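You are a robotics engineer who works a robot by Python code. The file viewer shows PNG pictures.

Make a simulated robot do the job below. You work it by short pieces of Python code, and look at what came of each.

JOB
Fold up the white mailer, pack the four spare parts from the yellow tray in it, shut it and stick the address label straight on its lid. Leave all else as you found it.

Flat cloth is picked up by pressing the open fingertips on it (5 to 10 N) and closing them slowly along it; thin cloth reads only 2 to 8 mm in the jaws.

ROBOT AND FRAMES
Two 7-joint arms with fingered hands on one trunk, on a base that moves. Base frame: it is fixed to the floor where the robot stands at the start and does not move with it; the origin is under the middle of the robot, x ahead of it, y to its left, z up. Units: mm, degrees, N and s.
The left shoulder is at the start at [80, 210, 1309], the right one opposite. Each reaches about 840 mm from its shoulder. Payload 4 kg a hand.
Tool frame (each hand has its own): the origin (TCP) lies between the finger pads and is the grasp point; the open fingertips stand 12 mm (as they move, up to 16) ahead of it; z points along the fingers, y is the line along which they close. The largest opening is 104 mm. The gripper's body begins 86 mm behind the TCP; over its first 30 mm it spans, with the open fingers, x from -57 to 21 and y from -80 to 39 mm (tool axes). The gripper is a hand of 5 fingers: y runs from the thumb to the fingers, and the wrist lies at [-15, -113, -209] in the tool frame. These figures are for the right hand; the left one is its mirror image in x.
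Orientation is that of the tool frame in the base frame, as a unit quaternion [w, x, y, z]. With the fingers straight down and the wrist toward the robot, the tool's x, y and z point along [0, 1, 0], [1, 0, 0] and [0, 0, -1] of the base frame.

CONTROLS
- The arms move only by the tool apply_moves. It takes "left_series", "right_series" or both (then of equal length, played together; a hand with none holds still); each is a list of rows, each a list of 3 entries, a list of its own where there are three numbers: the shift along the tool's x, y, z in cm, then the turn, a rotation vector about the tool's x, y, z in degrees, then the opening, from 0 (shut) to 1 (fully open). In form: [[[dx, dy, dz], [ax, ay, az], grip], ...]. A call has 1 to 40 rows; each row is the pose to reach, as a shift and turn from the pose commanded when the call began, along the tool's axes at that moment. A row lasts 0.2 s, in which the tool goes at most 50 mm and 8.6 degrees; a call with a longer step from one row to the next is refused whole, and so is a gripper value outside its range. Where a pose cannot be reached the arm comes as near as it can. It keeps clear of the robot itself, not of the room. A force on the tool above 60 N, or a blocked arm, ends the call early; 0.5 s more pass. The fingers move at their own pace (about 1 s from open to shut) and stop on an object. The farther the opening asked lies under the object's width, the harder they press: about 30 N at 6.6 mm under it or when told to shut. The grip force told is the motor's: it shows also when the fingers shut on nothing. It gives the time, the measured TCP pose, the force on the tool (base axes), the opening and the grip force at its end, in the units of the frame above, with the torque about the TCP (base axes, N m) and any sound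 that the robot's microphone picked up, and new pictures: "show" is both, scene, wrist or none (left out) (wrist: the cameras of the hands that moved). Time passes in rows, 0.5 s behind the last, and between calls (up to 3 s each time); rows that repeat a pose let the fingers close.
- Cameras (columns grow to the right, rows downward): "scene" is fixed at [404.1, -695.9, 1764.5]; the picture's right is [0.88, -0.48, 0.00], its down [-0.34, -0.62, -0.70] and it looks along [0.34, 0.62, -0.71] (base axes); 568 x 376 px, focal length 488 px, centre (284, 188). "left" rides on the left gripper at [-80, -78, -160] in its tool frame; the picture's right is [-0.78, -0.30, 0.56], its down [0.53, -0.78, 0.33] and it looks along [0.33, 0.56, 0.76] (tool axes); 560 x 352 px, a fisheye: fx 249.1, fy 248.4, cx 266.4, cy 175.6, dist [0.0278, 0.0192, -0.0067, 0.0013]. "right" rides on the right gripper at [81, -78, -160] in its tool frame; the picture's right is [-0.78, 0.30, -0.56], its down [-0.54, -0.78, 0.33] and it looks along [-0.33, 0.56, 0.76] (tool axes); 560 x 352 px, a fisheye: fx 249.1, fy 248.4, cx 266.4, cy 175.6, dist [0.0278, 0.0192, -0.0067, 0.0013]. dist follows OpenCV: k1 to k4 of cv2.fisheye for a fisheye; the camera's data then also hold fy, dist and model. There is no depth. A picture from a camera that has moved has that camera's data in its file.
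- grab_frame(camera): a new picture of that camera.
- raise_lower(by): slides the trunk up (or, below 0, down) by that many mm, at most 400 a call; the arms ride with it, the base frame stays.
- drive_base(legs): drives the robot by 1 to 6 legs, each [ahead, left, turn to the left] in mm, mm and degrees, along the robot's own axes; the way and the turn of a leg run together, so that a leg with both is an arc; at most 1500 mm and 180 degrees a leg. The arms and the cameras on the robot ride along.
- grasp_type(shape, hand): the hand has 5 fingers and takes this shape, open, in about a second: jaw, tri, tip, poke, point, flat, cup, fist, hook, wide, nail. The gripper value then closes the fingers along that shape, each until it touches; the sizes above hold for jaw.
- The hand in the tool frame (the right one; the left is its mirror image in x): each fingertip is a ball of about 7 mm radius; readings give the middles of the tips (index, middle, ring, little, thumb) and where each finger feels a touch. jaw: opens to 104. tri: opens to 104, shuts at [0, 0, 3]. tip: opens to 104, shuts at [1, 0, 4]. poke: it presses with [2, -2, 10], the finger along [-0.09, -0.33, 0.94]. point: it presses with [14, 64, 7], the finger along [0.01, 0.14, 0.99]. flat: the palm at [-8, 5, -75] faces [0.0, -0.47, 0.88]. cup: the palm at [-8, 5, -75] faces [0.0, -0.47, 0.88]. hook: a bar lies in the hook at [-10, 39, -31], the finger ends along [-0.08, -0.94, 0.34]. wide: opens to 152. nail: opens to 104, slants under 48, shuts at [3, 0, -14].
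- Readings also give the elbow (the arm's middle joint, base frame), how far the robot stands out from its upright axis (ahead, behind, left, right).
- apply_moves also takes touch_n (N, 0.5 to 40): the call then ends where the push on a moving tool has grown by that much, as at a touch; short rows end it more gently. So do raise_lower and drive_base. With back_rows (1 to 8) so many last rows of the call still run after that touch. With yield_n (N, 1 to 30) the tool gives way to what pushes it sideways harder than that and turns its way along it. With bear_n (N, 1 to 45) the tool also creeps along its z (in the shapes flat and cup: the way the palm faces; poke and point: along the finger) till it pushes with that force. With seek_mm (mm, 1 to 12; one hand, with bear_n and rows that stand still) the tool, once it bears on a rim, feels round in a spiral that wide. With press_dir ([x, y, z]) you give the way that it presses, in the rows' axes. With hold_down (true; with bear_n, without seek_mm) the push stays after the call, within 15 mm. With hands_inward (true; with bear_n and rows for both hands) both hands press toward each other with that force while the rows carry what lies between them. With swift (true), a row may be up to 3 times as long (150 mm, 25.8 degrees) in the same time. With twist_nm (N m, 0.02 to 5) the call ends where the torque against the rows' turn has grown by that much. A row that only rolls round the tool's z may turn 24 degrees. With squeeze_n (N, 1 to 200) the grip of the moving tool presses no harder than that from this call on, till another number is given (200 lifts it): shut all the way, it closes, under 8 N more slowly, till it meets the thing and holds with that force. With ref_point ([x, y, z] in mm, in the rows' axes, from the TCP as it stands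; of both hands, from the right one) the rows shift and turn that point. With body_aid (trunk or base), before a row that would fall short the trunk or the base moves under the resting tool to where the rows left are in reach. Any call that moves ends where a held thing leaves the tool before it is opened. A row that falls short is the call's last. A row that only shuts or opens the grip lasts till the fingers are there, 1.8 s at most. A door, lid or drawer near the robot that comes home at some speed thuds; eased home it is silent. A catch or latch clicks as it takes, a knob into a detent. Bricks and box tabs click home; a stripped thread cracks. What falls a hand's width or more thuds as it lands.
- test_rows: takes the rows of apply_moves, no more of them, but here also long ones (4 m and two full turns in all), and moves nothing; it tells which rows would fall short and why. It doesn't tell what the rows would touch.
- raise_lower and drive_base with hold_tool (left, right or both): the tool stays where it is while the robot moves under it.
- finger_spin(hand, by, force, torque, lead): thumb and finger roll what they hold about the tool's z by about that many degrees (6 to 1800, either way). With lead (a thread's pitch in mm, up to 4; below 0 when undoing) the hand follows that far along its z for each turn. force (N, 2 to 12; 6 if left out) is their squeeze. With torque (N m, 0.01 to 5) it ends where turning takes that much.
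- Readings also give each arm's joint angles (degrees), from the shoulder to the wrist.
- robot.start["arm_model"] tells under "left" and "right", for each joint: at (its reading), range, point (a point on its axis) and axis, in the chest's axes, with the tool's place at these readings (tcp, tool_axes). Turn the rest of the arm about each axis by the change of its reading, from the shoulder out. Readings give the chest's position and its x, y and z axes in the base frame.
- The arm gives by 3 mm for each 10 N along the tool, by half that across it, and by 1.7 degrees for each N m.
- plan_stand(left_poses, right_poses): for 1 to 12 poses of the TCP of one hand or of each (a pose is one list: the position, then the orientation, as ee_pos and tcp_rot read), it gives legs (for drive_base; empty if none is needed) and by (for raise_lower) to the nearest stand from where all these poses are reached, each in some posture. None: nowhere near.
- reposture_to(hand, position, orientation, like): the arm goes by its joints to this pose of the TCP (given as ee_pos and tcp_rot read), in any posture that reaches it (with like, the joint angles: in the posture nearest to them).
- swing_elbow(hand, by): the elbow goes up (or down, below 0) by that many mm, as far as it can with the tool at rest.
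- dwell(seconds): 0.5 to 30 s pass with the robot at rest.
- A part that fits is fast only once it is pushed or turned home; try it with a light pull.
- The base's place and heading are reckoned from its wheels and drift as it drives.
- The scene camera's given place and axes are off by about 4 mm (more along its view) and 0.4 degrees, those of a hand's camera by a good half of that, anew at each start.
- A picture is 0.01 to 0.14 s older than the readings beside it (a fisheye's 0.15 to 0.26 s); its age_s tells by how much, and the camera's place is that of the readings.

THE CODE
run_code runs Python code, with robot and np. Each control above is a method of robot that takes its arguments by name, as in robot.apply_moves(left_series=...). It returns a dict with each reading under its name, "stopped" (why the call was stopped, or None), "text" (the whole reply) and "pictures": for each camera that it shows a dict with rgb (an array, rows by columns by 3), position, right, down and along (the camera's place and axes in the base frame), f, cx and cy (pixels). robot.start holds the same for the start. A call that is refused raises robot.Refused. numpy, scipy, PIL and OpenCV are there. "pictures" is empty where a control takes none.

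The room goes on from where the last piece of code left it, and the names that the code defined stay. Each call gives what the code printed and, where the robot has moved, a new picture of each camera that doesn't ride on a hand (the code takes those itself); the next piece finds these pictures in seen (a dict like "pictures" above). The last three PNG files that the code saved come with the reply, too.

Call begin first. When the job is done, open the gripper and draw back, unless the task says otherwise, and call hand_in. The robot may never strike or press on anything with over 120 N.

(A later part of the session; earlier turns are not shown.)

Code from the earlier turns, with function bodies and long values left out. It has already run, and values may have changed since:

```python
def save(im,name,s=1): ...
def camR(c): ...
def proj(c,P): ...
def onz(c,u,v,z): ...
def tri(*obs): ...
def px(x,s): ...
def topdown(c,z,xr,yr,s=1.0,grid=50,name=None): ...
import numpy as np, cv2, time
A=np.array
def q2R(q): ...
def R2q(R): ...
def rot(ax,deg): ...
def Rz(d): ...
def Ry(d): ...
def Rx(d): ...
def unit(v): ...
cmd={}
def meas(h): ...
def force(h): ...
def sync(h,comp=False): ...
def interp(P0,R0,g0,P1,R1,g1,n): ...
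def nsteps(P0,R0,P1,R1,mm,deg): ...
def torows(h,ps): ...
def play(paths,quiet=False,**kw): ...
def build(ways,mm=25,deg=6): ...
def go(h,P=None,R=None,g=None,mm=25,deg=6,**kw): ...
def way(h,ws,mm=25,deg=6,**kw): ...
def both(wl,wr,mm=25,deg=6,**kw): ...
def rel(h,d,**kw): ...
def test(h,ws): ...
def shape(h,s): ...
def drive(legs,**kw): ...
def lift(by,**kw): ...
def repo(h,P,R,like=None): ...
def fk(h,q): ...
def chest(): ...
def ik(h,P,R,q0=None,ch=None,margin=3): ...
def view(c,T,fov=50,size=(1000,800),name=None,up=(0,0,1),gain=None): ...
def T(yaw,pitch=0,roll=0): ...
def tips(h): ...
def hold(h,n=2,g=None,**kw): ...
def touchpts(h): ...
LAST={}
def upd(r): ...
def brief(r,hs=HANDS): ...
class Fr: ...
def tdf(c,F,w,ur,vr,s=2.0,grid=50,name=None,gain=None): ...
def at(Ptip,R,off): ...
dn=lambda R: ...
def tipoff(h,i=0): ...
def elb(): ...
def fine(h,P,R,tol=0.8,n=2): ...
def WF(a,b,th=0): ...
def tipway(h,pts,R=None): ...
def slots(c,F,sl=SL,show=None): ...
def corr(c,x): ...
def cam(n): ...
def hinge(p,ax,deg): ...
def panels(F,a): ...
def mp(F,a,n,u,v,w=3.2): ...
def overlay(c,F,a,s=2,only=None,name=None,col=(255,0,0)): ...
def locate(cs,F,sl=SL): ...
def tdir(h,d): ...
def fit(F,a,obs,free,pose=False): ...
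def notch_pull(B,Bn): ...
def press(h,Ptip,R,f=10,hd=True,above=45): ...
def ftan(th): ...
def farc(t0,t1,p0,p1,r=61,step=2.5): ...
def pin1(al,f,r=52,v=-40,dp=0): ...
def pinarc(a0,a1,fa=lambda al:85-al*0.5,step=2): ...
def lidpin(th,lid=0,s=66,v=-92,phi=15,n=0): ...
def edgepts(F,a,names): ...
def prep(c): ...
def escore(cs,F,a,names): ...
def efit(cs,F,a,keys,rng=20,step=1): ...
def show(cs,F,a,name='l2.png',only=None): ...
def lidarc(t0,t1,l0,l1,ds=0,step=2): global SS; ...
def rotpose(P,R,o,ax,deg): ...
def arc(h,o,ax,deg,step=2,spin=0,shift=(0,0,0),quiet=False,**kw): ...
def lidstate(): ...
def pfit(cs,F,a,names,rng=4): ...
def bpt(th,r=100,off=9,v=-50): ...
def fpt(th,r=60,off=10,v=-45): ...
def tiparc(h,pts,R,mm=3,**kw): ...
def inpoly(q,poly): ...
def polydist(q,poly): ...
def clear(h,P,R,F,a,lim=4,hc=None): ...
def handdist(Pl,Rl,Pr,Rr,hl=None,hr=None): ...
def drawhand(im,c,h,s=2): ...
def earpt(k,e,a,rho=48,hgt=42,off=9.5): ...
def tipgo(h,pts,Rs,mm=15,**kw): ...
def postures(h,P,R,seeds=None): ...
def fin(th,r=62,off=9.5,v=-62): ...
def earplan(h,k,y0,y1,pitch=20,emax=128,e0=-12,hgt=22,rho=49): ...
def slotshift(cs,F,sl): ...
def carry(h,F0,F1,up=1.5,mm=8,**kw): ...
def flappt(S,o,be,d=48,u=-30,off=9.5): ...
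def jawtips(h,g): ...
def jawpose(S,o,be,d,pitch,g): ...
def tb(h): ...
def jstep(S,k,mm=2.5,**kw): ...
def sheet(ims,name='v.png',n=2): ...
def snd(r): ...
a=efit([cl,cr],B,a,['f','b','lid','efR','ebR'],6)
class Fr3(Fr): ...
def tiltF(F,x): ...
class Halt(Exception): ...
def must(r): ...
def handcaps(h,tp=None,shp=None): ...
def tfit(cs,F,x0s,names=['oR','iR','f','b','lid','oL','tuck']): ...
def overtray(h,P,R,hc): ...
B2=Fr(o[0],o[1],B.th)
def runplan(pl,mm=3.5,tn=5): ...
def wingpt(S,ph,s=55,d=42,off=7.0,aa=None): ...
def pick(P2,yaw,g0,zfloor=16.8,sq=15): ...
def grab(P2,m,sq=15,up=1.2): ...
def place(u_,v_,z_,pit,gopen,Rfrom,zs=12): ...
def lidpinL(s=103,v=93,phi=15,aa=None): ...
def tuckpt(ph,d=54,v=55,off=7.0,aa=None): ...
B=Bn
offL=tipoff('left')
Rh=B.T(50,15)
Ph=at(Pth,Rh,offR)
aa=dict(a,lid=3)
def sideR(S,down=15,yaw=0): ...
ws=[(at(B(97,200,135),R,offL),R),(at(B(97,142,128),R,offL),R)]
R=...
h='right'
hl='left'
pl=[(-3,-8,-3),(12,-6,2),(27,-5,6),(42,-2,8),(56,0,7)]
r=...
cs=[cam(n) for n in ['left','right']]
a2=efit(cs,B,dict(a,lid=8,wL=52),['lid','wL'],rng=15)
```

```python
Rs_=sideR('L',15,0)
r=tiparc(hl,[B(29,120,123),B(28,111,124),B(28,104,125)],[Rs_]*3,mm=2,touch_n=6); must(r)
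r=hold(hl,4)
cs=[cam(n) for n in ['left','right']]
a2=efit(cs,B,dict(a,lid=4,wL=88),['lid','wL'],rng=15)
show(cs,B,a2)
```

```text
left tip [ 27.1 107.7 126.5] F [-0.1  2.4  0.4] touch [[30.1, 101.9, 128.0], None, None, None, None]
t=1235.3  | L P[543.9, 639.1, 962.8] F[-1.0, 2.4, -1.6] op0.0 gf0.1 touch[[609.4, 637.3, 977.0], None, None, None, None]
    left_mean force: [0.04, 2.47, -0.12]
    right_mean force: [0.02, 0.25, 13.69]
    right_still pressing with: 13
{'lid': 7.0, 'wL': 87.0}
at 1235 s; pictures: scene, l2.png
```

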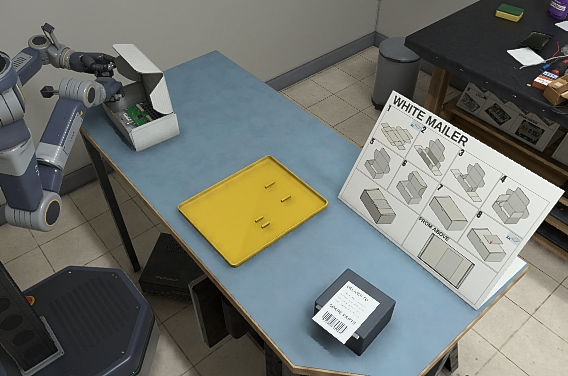

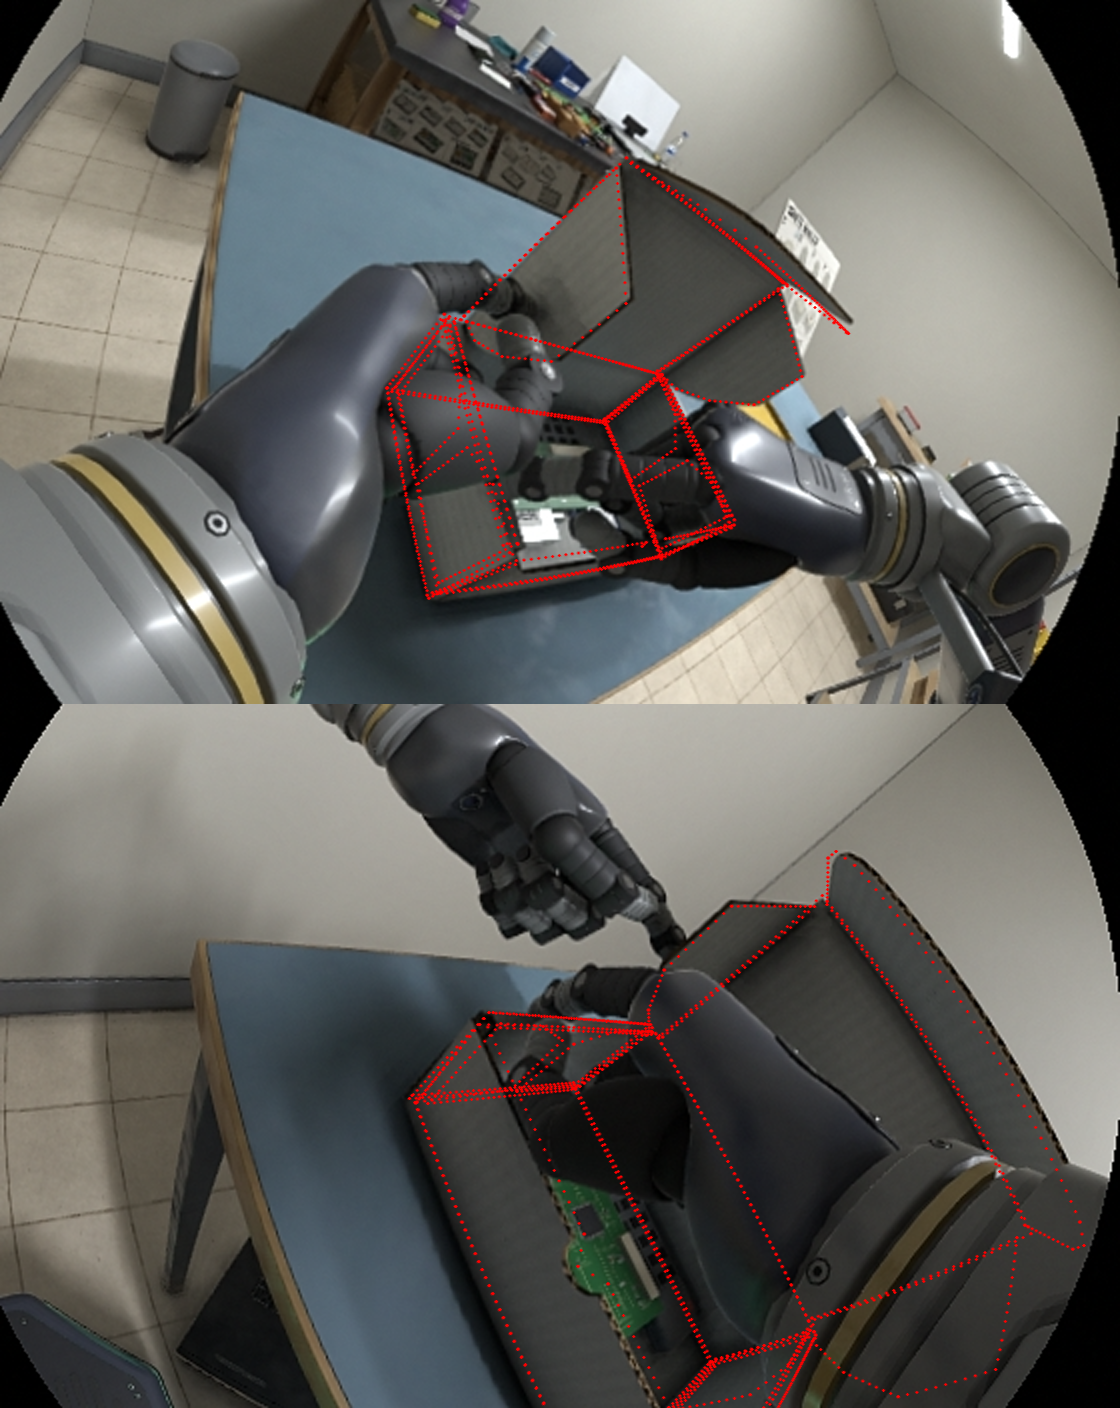

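```python
r=tiparc(hl,[B(29,101,125)],[Rs_],mm=1.5,touch_n=6)
r=tiparc(hl,[B(34,120,127),B(45,142,130),B(60,165,150)],[Rs_]*3,mm=6,touch_n=6); must(r)
h='right'
r=go(h,cmd[h][0]+A([0,0,22.]),cmd[h][1],mm=6); must(r)
r=go(h,cmd[h][0]+B.R@A([-60,-60,40.]),cmd[h][1],mm=15); must(r)
RR=sideR('R',15,0)
offR=tipoff('right'); offL=tipoff('left')
wsR=[(B(-100,-150,170),B.T(55,25)),(at(B(0,-200,175),RR,offR),RR),(at(B(60,-170,170),RR,offR),RR)]
test(h,wsR+[(at(B(75,-80,170),RR,offR),RR)]);
```

```text
left tip [ 28.2 104.8 127.3] F [-0.4  2.3  0.3] touch [[32.4, 99.1, 130.1], None, None, None, None]
left tip [ 61.4 165.2 151.1] F [-0.2 -0.2  0.1] touch None
t=1242.5  | R P[523.3, 573.3, 924.8] F[-0.6, -0.4, 0.9] op95.9 gf0.1
t=1245.1  | R P[471.4, 510.2, 968.1] F[0.8, 0.5, -0.4] op0.0 gf0.1
every row is in reach
right fingertips at the last pose, as now bent (base frame): [[681.0, 468.0, 1018.0], [621.0, 398.0, 1013.0], [619.0, 387.0, 1000.0], [620.0, 380.0, 990.0], [653.0, 439.0, 1030.0]]
at 1245 s; pictures: scene
```

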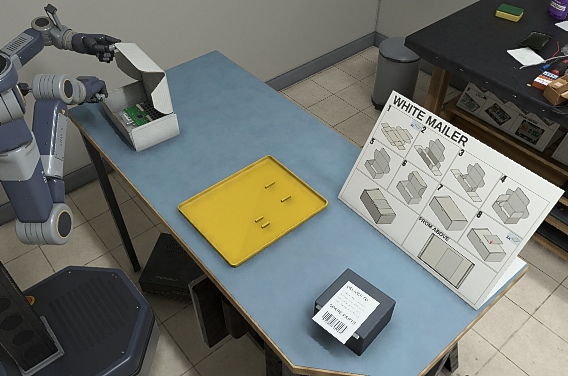

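```python
r=way(h,wsR,mm=18,deg=5); must(r)
RLs=sideR('L',15,0)
r=go(hl,at(B(60,170,170),RLs,offL),RLs,mm=10); must(r)
cs=[cam(n) for n in ['left','right']]
a.update(lid=3,wL=62,wR=65,tuck=66)
Bn=pfit(cs,B,a,['f','oL','sL','oR','sR','b'],rng=5); print(Bn); B=Bn
a=efit(cs,B,a,['lid'],rng=12); a=efit(cs,B,a,['wL'],rng=15); a=efit(cs,B,a,['wR'],rng=15); a=efit(cs,B,a,['tuck'],rng=10); a=efit(cs,B,a,['f'],rng=6); a=efit(cs,B,a,['b','lid'],rng=4)
show(cs,B,a)
for hh in ['left','right']: print(np.array([tipoff(hh,i) for i in range(5)]).round(1), LAST[hh+'_joint angles'] if isinstance(LAST,dict) and hh+'_joint angles' in LAST else '')
```

```text
t=1252.2  | R P[615.5, 362.7, 1008.6] F[0.2, 0.4, 0.7] op0.0 gf0.1
t=1253.1  | L P[567.6, 705.7, 1007.0] F[-0.3, -0.4, -0.9] op0.1 gf0.0
pose shift [-3.3 -0.9  0.5]
Fr(591.7,532.8,8.0)
{'lid': 1.0}
{'wL': 60.0}
{'wR': 68.0}
{'tuck': 67.0}
{'f': 84.0}
{'b': 88.0, 'lid': 3.0}
[[-13.9  64.2  -0.5]
 [  8.1  -7.6 -58. ]
 [ 25.2  -9.3 -63.3]
 [ 36.6  -9.2 -66.4]
 [-18.2  30.4 -25.9]] [75.9, 25.5, -51.0, 84.8, 95.9, -83.1, 3.8]
[[ 13.4  61.4   0.3]
 [-10.4  -7.3 -56.9]
 [-25.2  -9.6 -63.2]
 [-36.9 -10.3 -66.4]
 [ 17.7  29.7 -27. ]] [-52.4, -8.4, 70.9, 109.5, 75.6, -69.7, 14.3]
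at 1253 s; pictures: scene, l2.png
```

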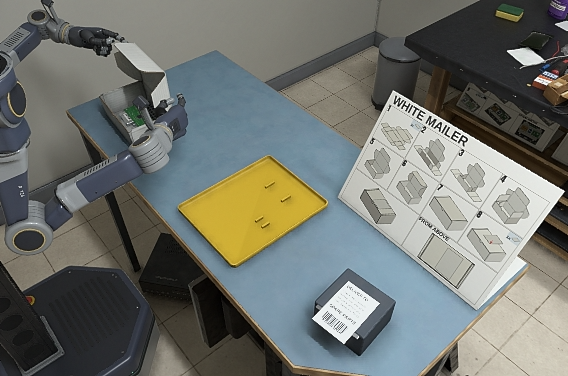

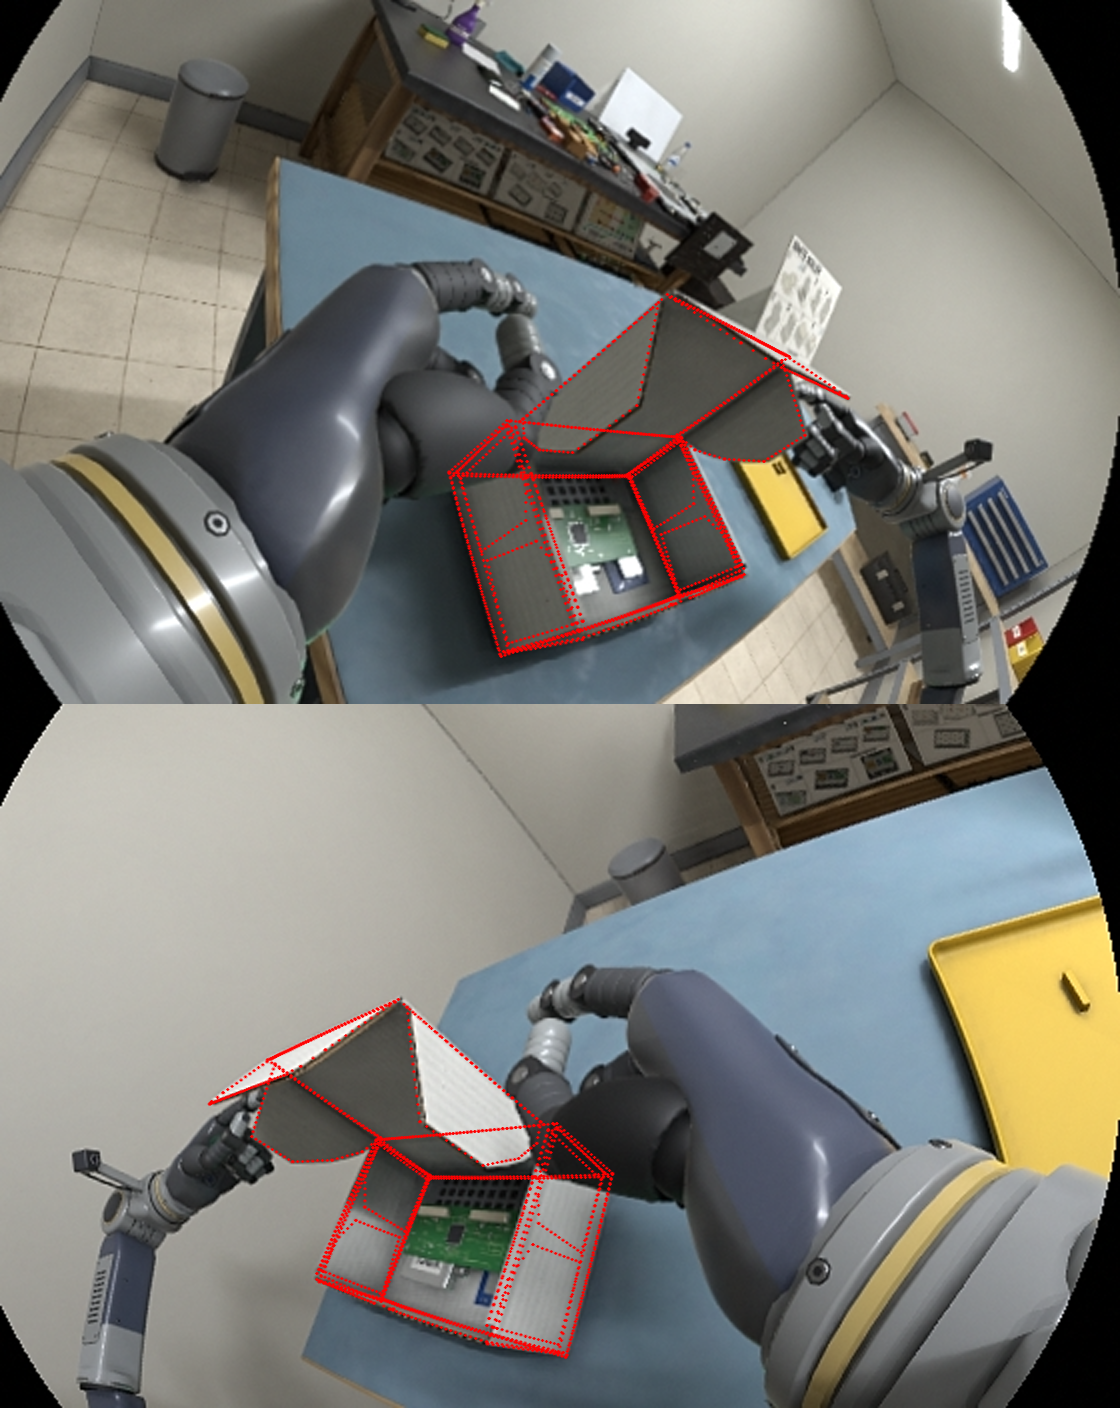

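```python
TO={hh:(tipoff(hh,0),tipoff(hh,4)) for hh in ['left','right']}
TO={'left':(A([-13.9,63.2,-.3]),A([-18.1,30.4,-26.8])),'right':(A([13.7,62.8,0.]),A([18.0,30.0,-27.2]))}
def hookpose(S,th,rho,ph=97,si=85,down=12,yaw=0,gap=2.0,out=0,F=None):
    F=F or B; hh='left' if S=='L' else 'right'; sg=1 if S=='L' else -1
    R=F.R@rot(A([0,1.,0]),-rho)@B.R.T@sideR(S,down,yaw)
    aa=dict(a,lid=180-a['b']-th)
    Pi=mp(F,aa,'lid',140.5+si,0,-7-gap)
    O=mp(F,aa,'lid',140.5,0,1.6); es=unit(mp(F,aa,'lid',240,0,1.6)-O); ed=unit(mp(F,aa,'lid',140.5,0,10)-O); ev=F.R[:,1]
    Pt=Pi+R@(TO[hh][1]-TO[hh][0]); d=(Pt-O)@ed; s=(Pt-O)@es
    vt=97-d*np.tan(np.radians(ph-90))+(1.6+7.3)/np.cos(np.radians(ph-90))+out
    sh=sg*vt-(Pt-O)@ev
    P=Pi+sh*ev-R@TO[hh][0]
    return P,R,dict(d=round(d,1),s=round(s,1),vi=round((Pi+sh*ev-O)@ev,1),wr=F.inv(P+R@A([15*sg,-113,-209])).round(0))
sched=[(89,0),(80,3),(70,8),(62,12),(55,15),(48,17),(42,17),(35,15),(26,10)]
for S,hh in [('L','left'),('R','right')]:
    ws=[]
    for th,rho in sched:
        P,R,inf=hookpose(S,th,rho); ws.append((P,R))
        print(S,th,inf,(B.R.T@R[:,1]).round(2),clear(hh,P,R,B,dict(a,lid=92-th,wL=97,wR=97),lim=4))
    test(hh,ws)
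elb()
```

```text
L 89 {'d': np.float64(22.0), 's': np.float64(95.2), 'vi': np.float64(78.2), 'wr': array([-98., 288., 176.])} [1. 0. 0.] {'lid:f01': -1, 'lid:f02': 0, 'wL:f01': 0, 'wL:f02': 1, 'wL:t2': -3}
L 80 {'d': np.float64(20.8), 's': np.float64(98.5), 'vi': np.float64(78.4), 'wr': array([-112.,  289.,  167.])} [ 1.  -0.   0.1] {'lid:f01': 0, 'lid:f02': 1, 'wL:f01': 0, 'wL:f02': 1, 'wL:t2': -3}
L 70 {'d': np.float64(19.5), 's': np.float64(101.2), 'vi': np.float64(78.5), 'wr': array([-126.,  289.,  150.])} [ 1.  -0.   0.1] {'lid:f01': 0, 'lid:f02': 1, 'wL:f01': 0, 'wL:f02': 1, 'wL:t2': -3}
L 62 {'d': np.float64(18.3), 's': np.float64(103.3), 'vi': np.float64(78.7), 'wr': array([-137.,  289.,  134.])} [ 1.  -0.   0.2] {'lid:f01': 0, 'lid:f02': 1, 'wL:f01': 1, 'wL:f02': 2, 'wL:t2': -3}
L 55 {'d': np.float64(16.9), 's': np.float64(105.3), 'vi': np.float64(78.8), 'wr': array([-145.,  289.,  121.])} [ 1.  -0.   0.3] {'lid:f01': 0, 'lid:f02': 1, 'wL:f01': 1, 'wL:f02': 2, 'wL:t2': -3}
L 48 {'d': np.float64(15.1), 's': np.float64(107.6), 'vi': np.float64(79.1), 'wr': array([-153.,  289.,  109.])} [ 1.  -0.   0.3] {'lid:f01': 1, 'lid:f02': 2, 'wL:f01': 1, 'wL:f02': 2, 'wL:t2': -3}
L 42 {'d': np.float64(12.6), 's': np.float64(110.1), 'vi': np.float64(79.4), 'wr': array([-160.,  290.,  104.])} [ 1.  -0.   0.3] {'lid:f01': 1, 'lid:f02': 2, 'wL:f01': 1, 'wL:f02': 2, 'wL:t2': -3}
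L 35 {'d': np.float64(8.3), 's': np.float64(113.5), 'vi': np.float64(79.9), 'wr': array([-168.,  290.,  103.])} [ 1.  -0.   0.3] {'lid:f01': 2, 'lid:f02': 2, 'lid:t2': 1, 'wL:f01': 2, 'wL:f02': 3, 'wL:t2': -3}
L 26 {'d': np.float64(0.9), 's': np.float64(117.2), 'vi': np.float64(80.8), 'wr': array([-179.,  291.,  107.])} [ 1.  -0.   0.2] {'lid:f01': 2, 'lid:f02': 2, 'lid:t2': -2, 'wL:f01': 3, 'wL:f02': 4, 'wL:t2': -3}
every row is in reach
left fingertips at the last pose, as now bent (base frame): [[577.0, 613.0, 974.0], [502.0, 664.0, 951.0], [500.0, 673.0, 937.0], [502.0, 680.0, 926.0], [539.0, 633.0, 977.0]]
R 89 {'d': np.float64(22.0), 's': np.float64(95.4), 'vi': np.float64(-77.6), 'wr': array([ -97., -288.,  177.])} [1. 0. 0.] {'lid:f01': -2, 'lid:f02': -1, 'wR:f01': -1, 'wR:f02': 0, 'wR:t2': -2}
R 80 {'d': np.float64(20.8), 's': np.float64(98.8), 'vi': np.float64(-77.7), 'wr': array([-111., -288.,  168.])} [ 1.  -0.   0.1] {'lid:f01': -1, 'lid:f02': 0, 'wR:f01': -1, 'wR:f02': 0, 'wR:t2': -2}
R 70 {'d': np.float64(19.4), 's': np.float64(101.5), 'vi': np.float64(-77.9), 'wr': array([-126., -288.,  150.])} [ 1.  -0.   0.1] {'lid:f01': -1, 'lid:f02': 0, 'wR:f01': -1, 'wR:f02': 0, 'wR:t2': -2}
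R 62 {'d': np.float64(18.2), 's': np.float64(103.5), 'vi': np.float64(-78.0), 'wr': array([-136., -288.,  135.])} [ 1.  -0.   0.2] {'lid:f01': -1, 'lid:f02': 0, 'wR:f01': 0, 'wR:f02': 1, 'wR:t2': -2}
R 55 {'d': np.float64(16.8), 's': np.float64(105.5), 'vi': np.float64(-78.2), 'wr': array([-144., -289.,  121.])} [ 1.  -0.   0.3] {'lid:f01': -1, 'lid:f02': 0, 'wR:f01': 0, 'wR:f02': 1, 'wR:t2': -2}
R 48 {'d': np.float64(15.0), 's': np.float64(107.8), 'vi': np.float64(-78.4), 'wr': array([-152., -289.,  110.])} [ 1.  -0.   0.3] {'lid:f01': 0, 'lid:f02': 0, 'wR:f01': 0, 'wR:f02': 1, 'wR:t2': -2}
R 42 {'d': np.float64(12.4), 's': np.float64(110.3), 'vi': np.float64(-78.7), 'wr': array([-159., -289.,  104.])} [ 1.  -0.   0.3] {'lid:f01': 0, 'lid:f02': 0, 'wR:f01': 0, 'wR:f02': 1, 'wR:t2': -2}
R 35 {'d': np.float64(8.2), 's': np.float64(113.6), 'vi': np.float64(-79.2), 'wr': array([-168., -290.,  103.])} [ 1.  -0.   0.3] {'lid:f01': 0, 'lid:f02': 0, 'lid:t2': 2, 'wR:f01': 1, 'wR:f02': 2, 'wR:t2': -2}
R 26 {'d': np.float64(0.7), 's': np.float64(117.3), 'vi': np.float64(-80.2), 'wr': array([-178., -291.,  108.])} [ 1.  -0.   0.2] {'lid:f01': 1, 'lid:f02': 0, 'lid:t2': -1, 'wR:f01': 2, 'wR:f02': 3, 'wR:t2': -2}
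every row is in reach
right fingertips at the last pose, as now bent (base frame): [[600.0, 455.0, 972.0], [543.0, 385.0, 952.0], [543.0, 375.0, 939.0], [546.0, 369.0, 928.0], [571.0, 425.0, 977.0]]
elbows [array([117., 328., 123.]), array([  61., -238.,  102.])]
at 1253 s; pictures: scene
```

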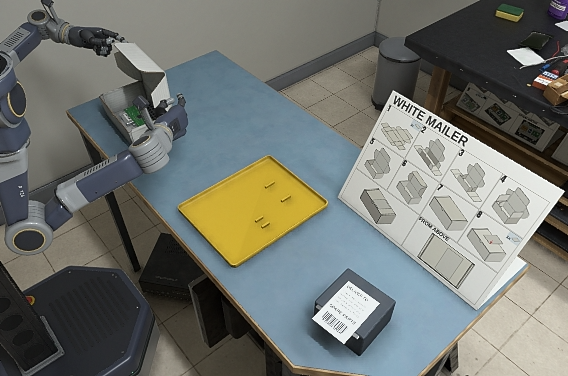

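```python
def hooks(th,rho,**kw):
    kl=dict(kw); kr=dict(kw)
    if isinstance(kw.get('out',0),tuple): kl['out'],kr['out']=kw['out']
    return hookpose('L',th,rho,**kl)[:2],hookpose('R',th,rho,**kr)[:2]
l0,r0=hooks(89,0,out=45,gap=6)
l1,r1=hooks(89,0,out=20,gap=5)
l2,r2=hooks(89,0,out=6,gap=3)
r=both([l0],[r0],mm=10); must(r)
fine('left',*l0); fine('right',*r0)
dL=cmd['left'][0]-l0[0]; dR=cmd['right'][0]-r0[0]; print(dL,dR)
r=both([(l1[0]+dL,l1[1]),(l2[0]+dL,l2[1])],[(r1[0]+dR,r1[1]),(r2[0]+dR,r2[1])],mm=3,touch_n=7); must(r)
def rep():
    for hh in ['left','right']:
        print(hh,'tips',B.inv(tips(hh)[0]).round(1),B.inv(tips(hh)[4]).round(1),'F',(B.R.T@A(force(hh) if callable(force) else force[hh])).round(1),[None if t is None else B.inv(A(t)).round(0).tolist() for t in (touchpts(hh) or [])])
rep()
cs=[cam(n) for n in ['left','right']]
a2=dict(a,wL=82,wR=82)
a2=efit(cs,B,a2,['lid'],rng=8); a2=efit(cs,B,a2,['wL'],rng=15); a2=efit(cs,B,a2,['wR'],rng=15)
show(cs,B,a2)
```

```text
t=1254.8  | L P[592.6, 660.0, 997.9] F[-0.8, 0.1, 0.7] op0.1 gf0.1 | R P[629.2, 411.7, 998.4] F[0.2, 0.3, 0.0] op0.0 gf0.1
[-0.6 -0.3  0.3] [0. 0. 0.]
t=1259.7  | L P[596.9, 622.4, 997.5] F[-0.7, 2.0, -0.4] op0.1 gf0.0 touch[None, None, None, None, [602.9, 637.9, 1019.0]] | R P[620.9, 448.8, 997.6] F[0.5, -1.3, 0.1] op0.0 gf0.0 touch[None, None, None, None, [631.9, 435.4, 1019.0]]
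left tips [ 81.8  85.6 161.2] [ 49.  111.6 170.6] F [-0.4  2.1 -0.4] [None, None, None, None, [26.0, 103.0, 169.0]]
right tips [ 78.6 -83.9 160.7] [  48.4 -110.3  170.6] F [ 0.3 -1.4  0.1] [None, None, None, None, [26.0, -102.0, 169.0]]
{'lid': 5.0}
{'wL': 84.0}
{'wR': 85.0}
at 1260 s; pictures: scene, l2.png
```

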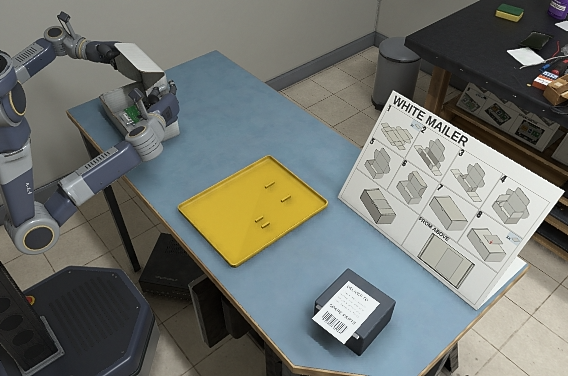

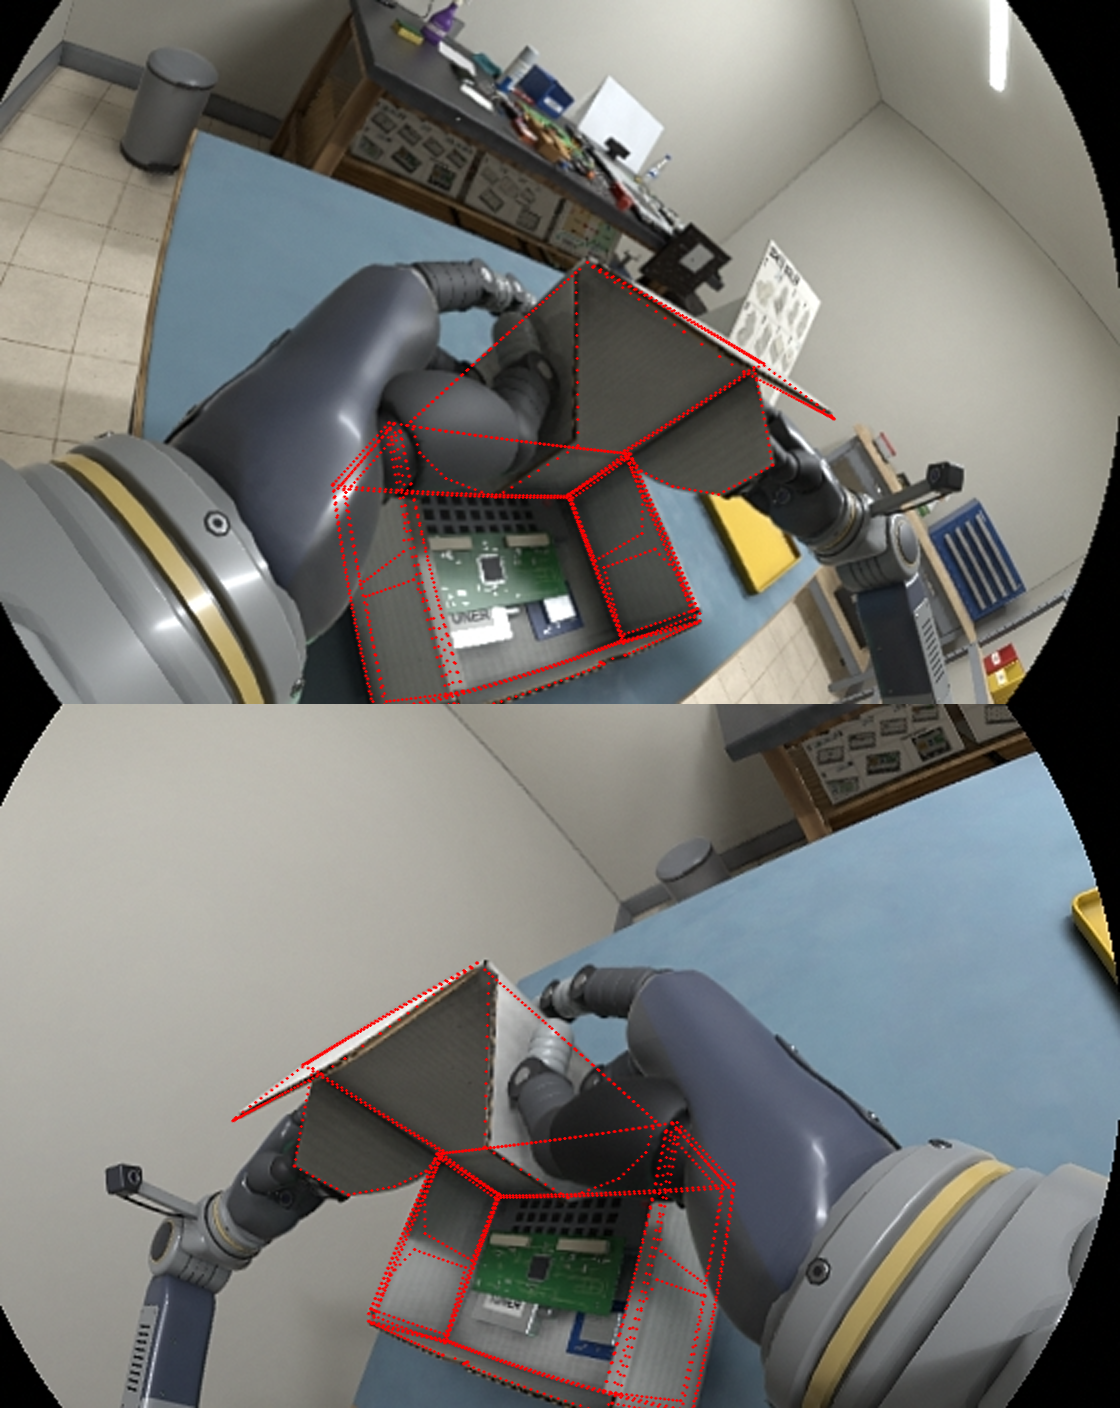

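```python
def hmove(lst,mm=2.5,tn=8):
    wl=[];wr=[]
    for th,rho,kw in lst:
        l,rr=hooks(th,rho,**kw); wl.append((l[0]+dL,l[1])); wr.append((rr[0]+dR,rr[1]))
    r=both(wl,wr,mm=mm,deg=2,touch_n=tn); rep(); return r
def look(th,pose=True,wl=95,wr=95):
    global cs,a2,B2
    cs=[cam(n) for n in ['left','right']]
    a2=dict(a,lid=92-th,wL=wl,wR=wr)
    B2=pfit(cs,B,a2,['f','oL','oR','base'],rng=6) if pose else B
    a2=efit(cs,B2,a2,['lid'],rng=10); a2=efit(cs,B2,a2,['wL'],rng=12); a2=efit(cs,B2,a2,['wR'],rng=12)
    show(cs,B2,a2)
r=hmove([(87,0,dict(out=-2.5)),(80,3,dict(out=-2.5)),(74,6,dict(out=-2.5))]); must(r)
look(75)
```

```text
t=1262.9  | L P[576.1, 611.8, 989.9] F[0.8, 3.7, 0.9] op0.1 gf0.1 touch[[623.6, 634.9, 1013.2], None, None, None, [605.3, 631.2, 1019.5]] | R P[598.1, 452.9, 991.4] F[1.3, -4.3, -1.0] op96.1 gf0.0 touch[None, None, None, None, [632.8, 441.7, 1021.9]]
left tips [ 57.3  78.2 160.1] [ 24.1 102.9 166.5] F [1.3 3.6 0.9] [[46.0, 97.0, 163.0], None, None, None, [27.0, 96.0, 170.0]]
right tips [ 54.9 -77.4 161.1] [  22.7 -103.4  167.1] F [ 0.7 -4.4 -1. ] [None, None, None, None, [28.0, -96.0, 172.0]]
pose shift [-5.3  1.2  0.2]
{'lid': 13.0}
{'wL': 100.0}
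{'wR': 95.0}
at 1263 s; pictures: scene, l2.png
```

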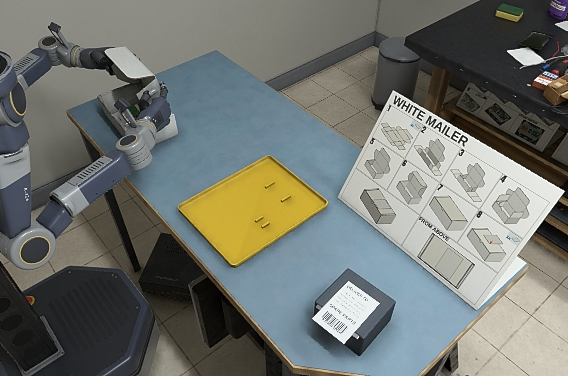

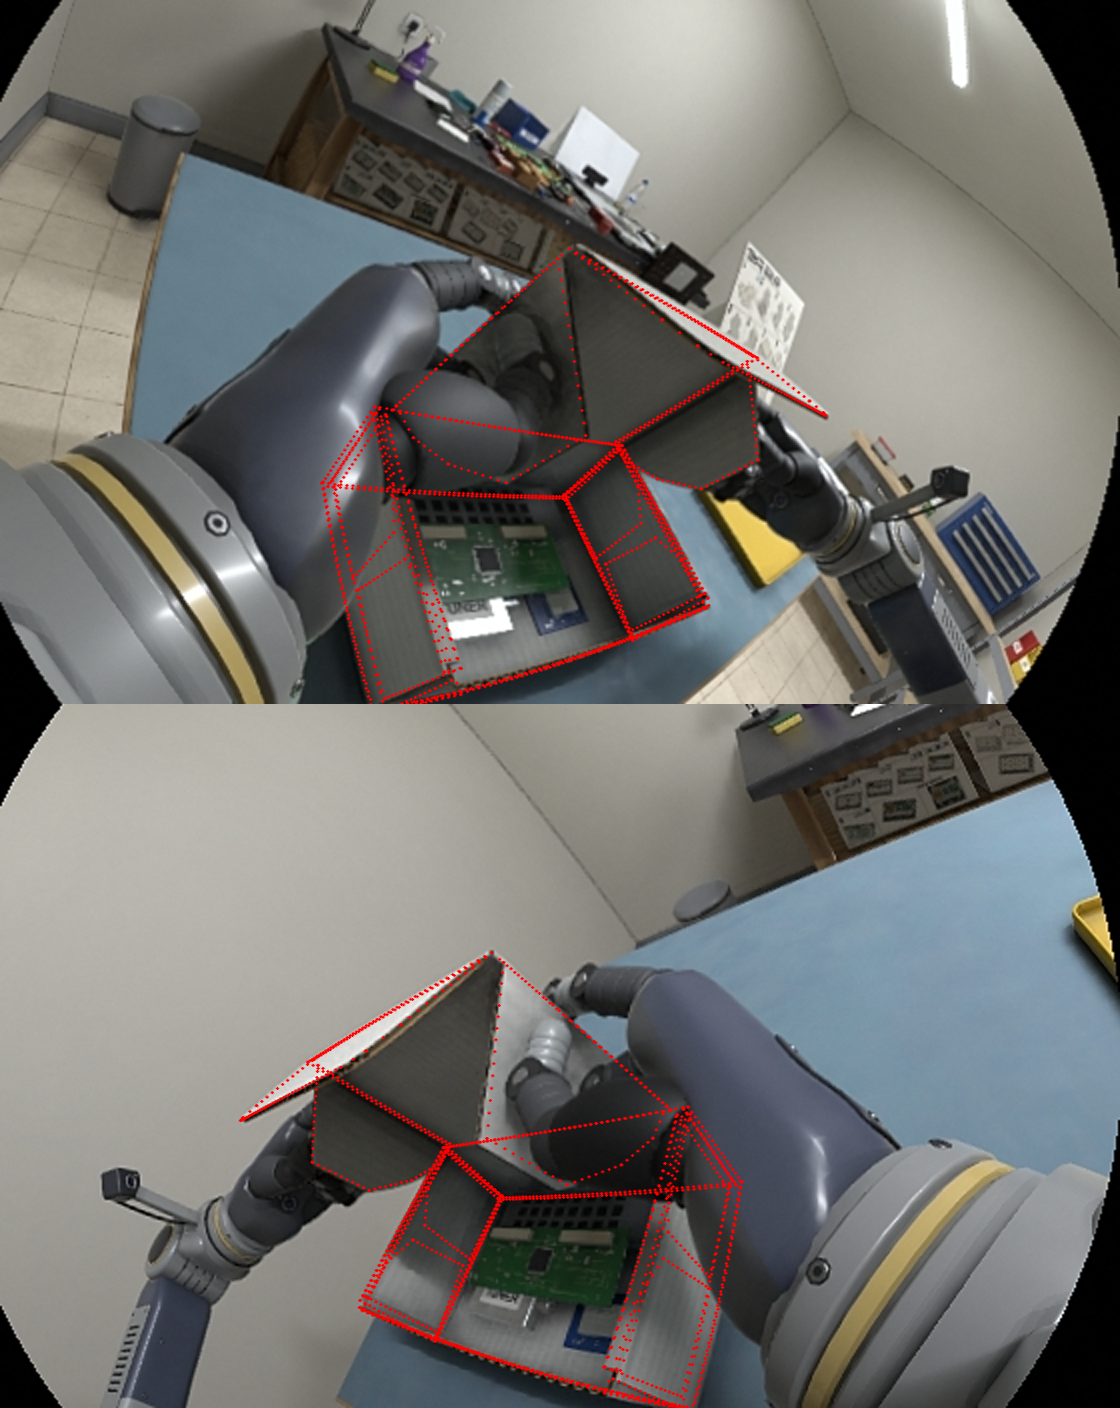

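```python
r=hmove([(68,9,dict(out=-2.5)),(62,12,dict(out=-2.3)),(55,15,dict(out=-2.0))]); must(r)
look(60)
```

```text
t=1266.0  | L P[554.2, 608.4, 973.5] F[0.2, 3.9, 1.6] op96.1 gf0.1 touch[[598.5, 631.0, 1003.2], None, None, None, [575.8, 626.5, 1007.4]] | R P[575.9, 449.7, 973.4] F[1.3, -4.3, 1.2] op0.0 gf0.1 touch[[624.1, 440.2, 1003.6], None, None, None, [603.7, 438.4, 1009.1]]
left tips [ 29.5  77.3 153.2] [ -2.6 102.6 154.3] F [0.7 3.8 1.6] [[20.0, 96.0, 153.0], None, None, None, [-3.0, 95.0, 157.0]]
right tips [ 30.1 -78.  153.7] [  -4.7 -101.9  153.6] F [ 0.7 -4.4  1.2] [[19.0, -96.0, 154.0], None, None, None, [-1.0, -95.0, 159.0]]
pose shift [-7.9  6.1  3.1]
{'lid': 27.0}
{'wL': 100.0}
{'wR': 102.0}
at 1266 s; pictures: scene, l2.png
```

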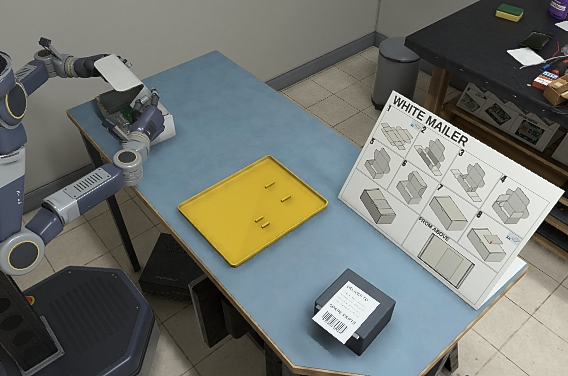

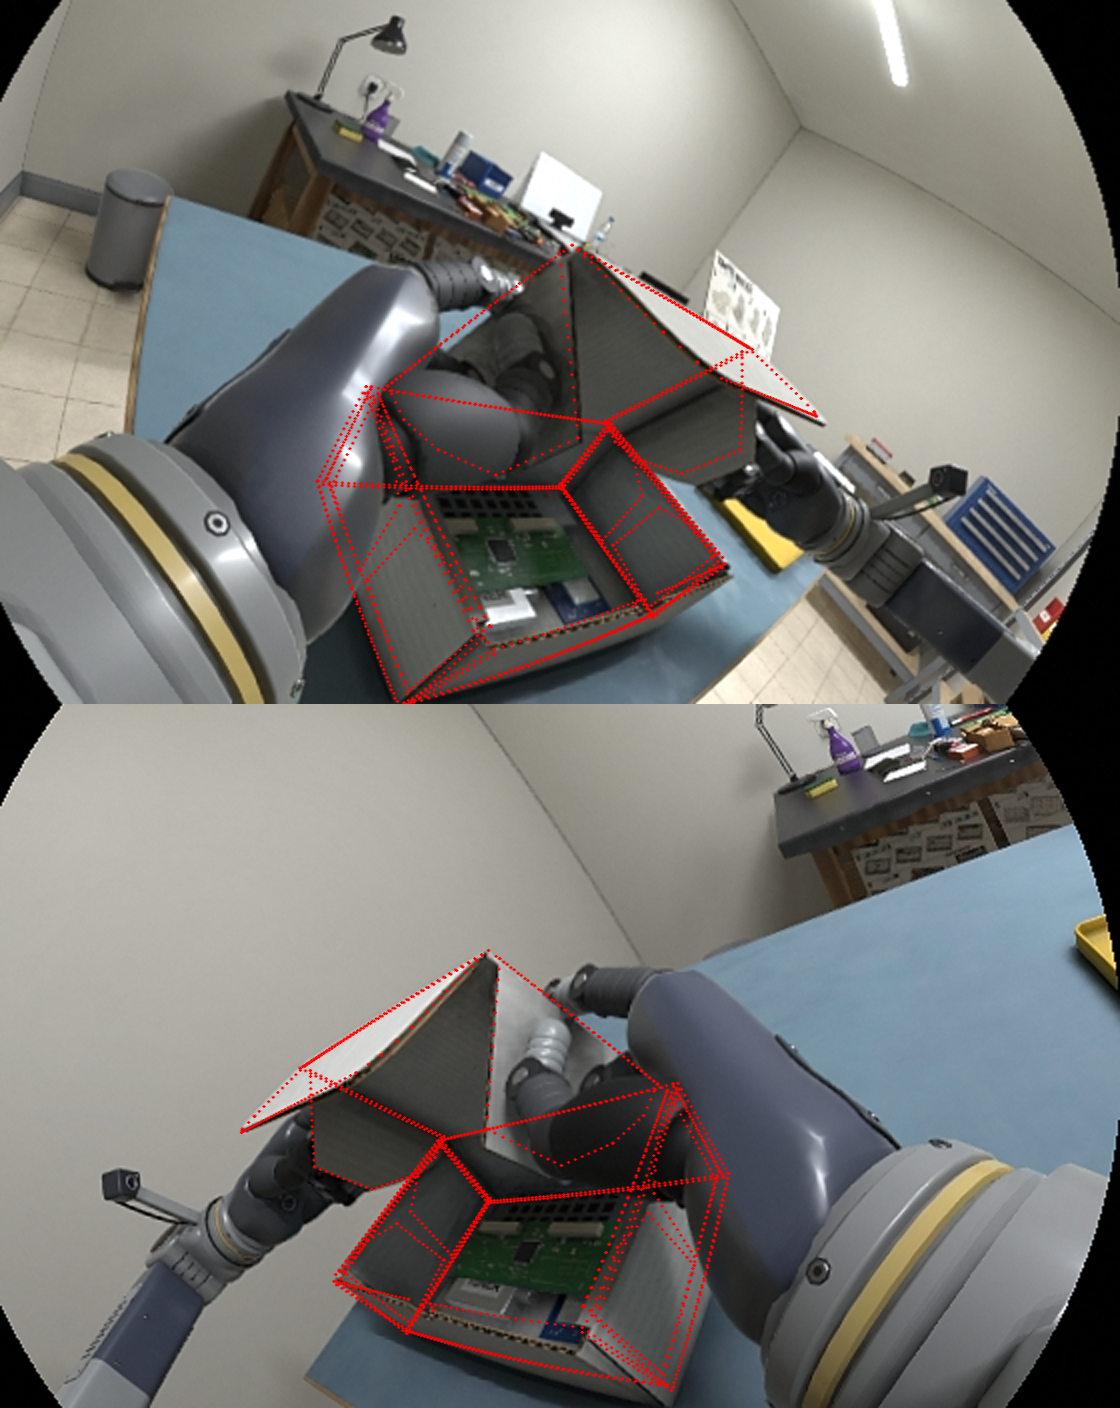

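```python
def gfit(cs,F,aa,names=['f','oL','oR','sL','sR'],du=(0,)):
    F2=F
    for d_ in du:
        o=F(d_,0,0); F2=pfit(cs,Fr(o[0],o[1],F.th),aa,names,rng=4); print(d_,F2)
    return F2
a2=dict(a,lid=27,wL=100,wR=100)
B2=gfit(cs,B,a2,du=(-12,-20,-16))
a2=efit(cs,B2,a2,['lid'],rng=10); a2=efit(cs,B2,a2,['wL'],rng=12); a2=efit(cs,B2,a2,['wR'],rng=12)
show(cs,B2,a2)
```

```text
pose shift [-0.1  1.9  0.1]
-12 Fr(579.4,533.0,8.1)
pose shift [ 7.2  1.8 -0.9]
-20 Fr(578.7,532.8,7.1)
pose shift [3.9 1.9 0.1]
-16 Fr(579.4,533.0,8.1)
{'lid': 26.0}
{'wL': 95.0}
{'wR': 96.0}
at 1266 s; pictures: l2.png
```

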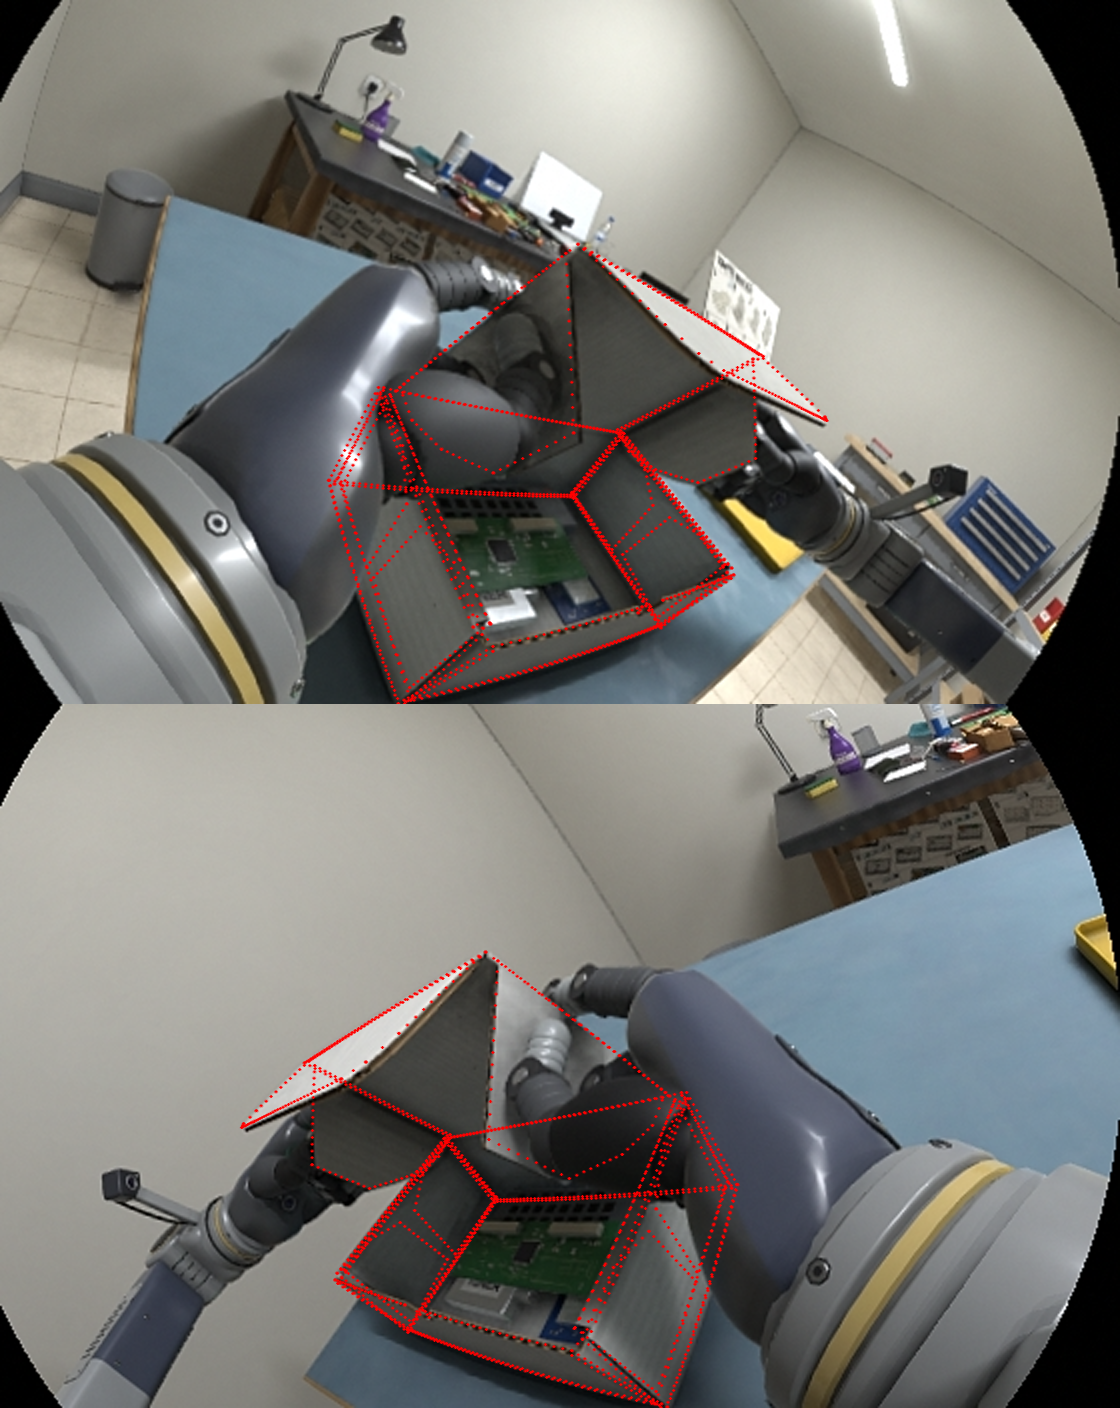

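```python
Bold=B
o=B(-12.5,0,0); Bk=Fr(o[0],o[1],B.th)
l,rr=hooks(64,15,out=-2,F=Bk,si=82); print(l[0]+dL-cmd['left'][0], rr[0]+dR-cmd['right'][0])
r=hmove([(58,16,dict(out=-2.2,F=Bk,si=80)),(52,17,dict(out=-2.0,F=Bk,si=79)),(46,17,dict(out=-1.7,F=Bk,si=79))],mm=2.2,tn=6)
def look(th,F,wl=95,wr=95):
    global cs,a2,B2
    cs=[cam(n) for n in ['left','right']]
    a2=dict(a,lid=92-th,wL=wl,wR=wr)
    B2=pfit(cs,F,a2,['f','oL','oR','sL','sR'],rng=4); print(B2)
    a2=efit(cs,B2,a2,['lid'],rng=10)
    show(cs,B2,a2)
look(48,B2)
save(np.vstack([c['rgb'] for c in cs]),'raw.png',2)
```

```text
[ 1.2 -0.2  2.6] [1.1 0.5 2.6]
t=1268.7  | L P[534.5, 607.9, 960.4] F[1.1, 3.2, 1.8] op96.1 gf0.1 touch[[577.7, 629.7, 990.7], None, None, None, [551.5, 625.4, 994.9]] | R P[556.4, 446.9, 958.6] F[1.7, -2.3, 1.2] op0.0 gf0.1 touch[[604.0, 437.5, 988.3], None, None, None, [579.6, 434.9, 993.0]]
left tips [  8.8  79.5 142.3] [-23.4 104.8 142.1] F [1.5 3.  1.8] [[-0.0, 98.0, 141.0], None, None, None, [-27.0, 97.0, 145.0]]
right tips [  9.3 -77.9 140.8] [ -24.5 -103.4  139.6] F [ 1.4 -2.5  1.2] [[-1.0, -96.0, 138.0], None, None, None, [-26.0, -95.0, 143.0]]
pose shift [-4.6  2.5 -0.9]
Fr(574.5,534.8,7.1)
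{'lid': 42.0}
at 1269 s; pictures: scene, l2.png, raw.png
```

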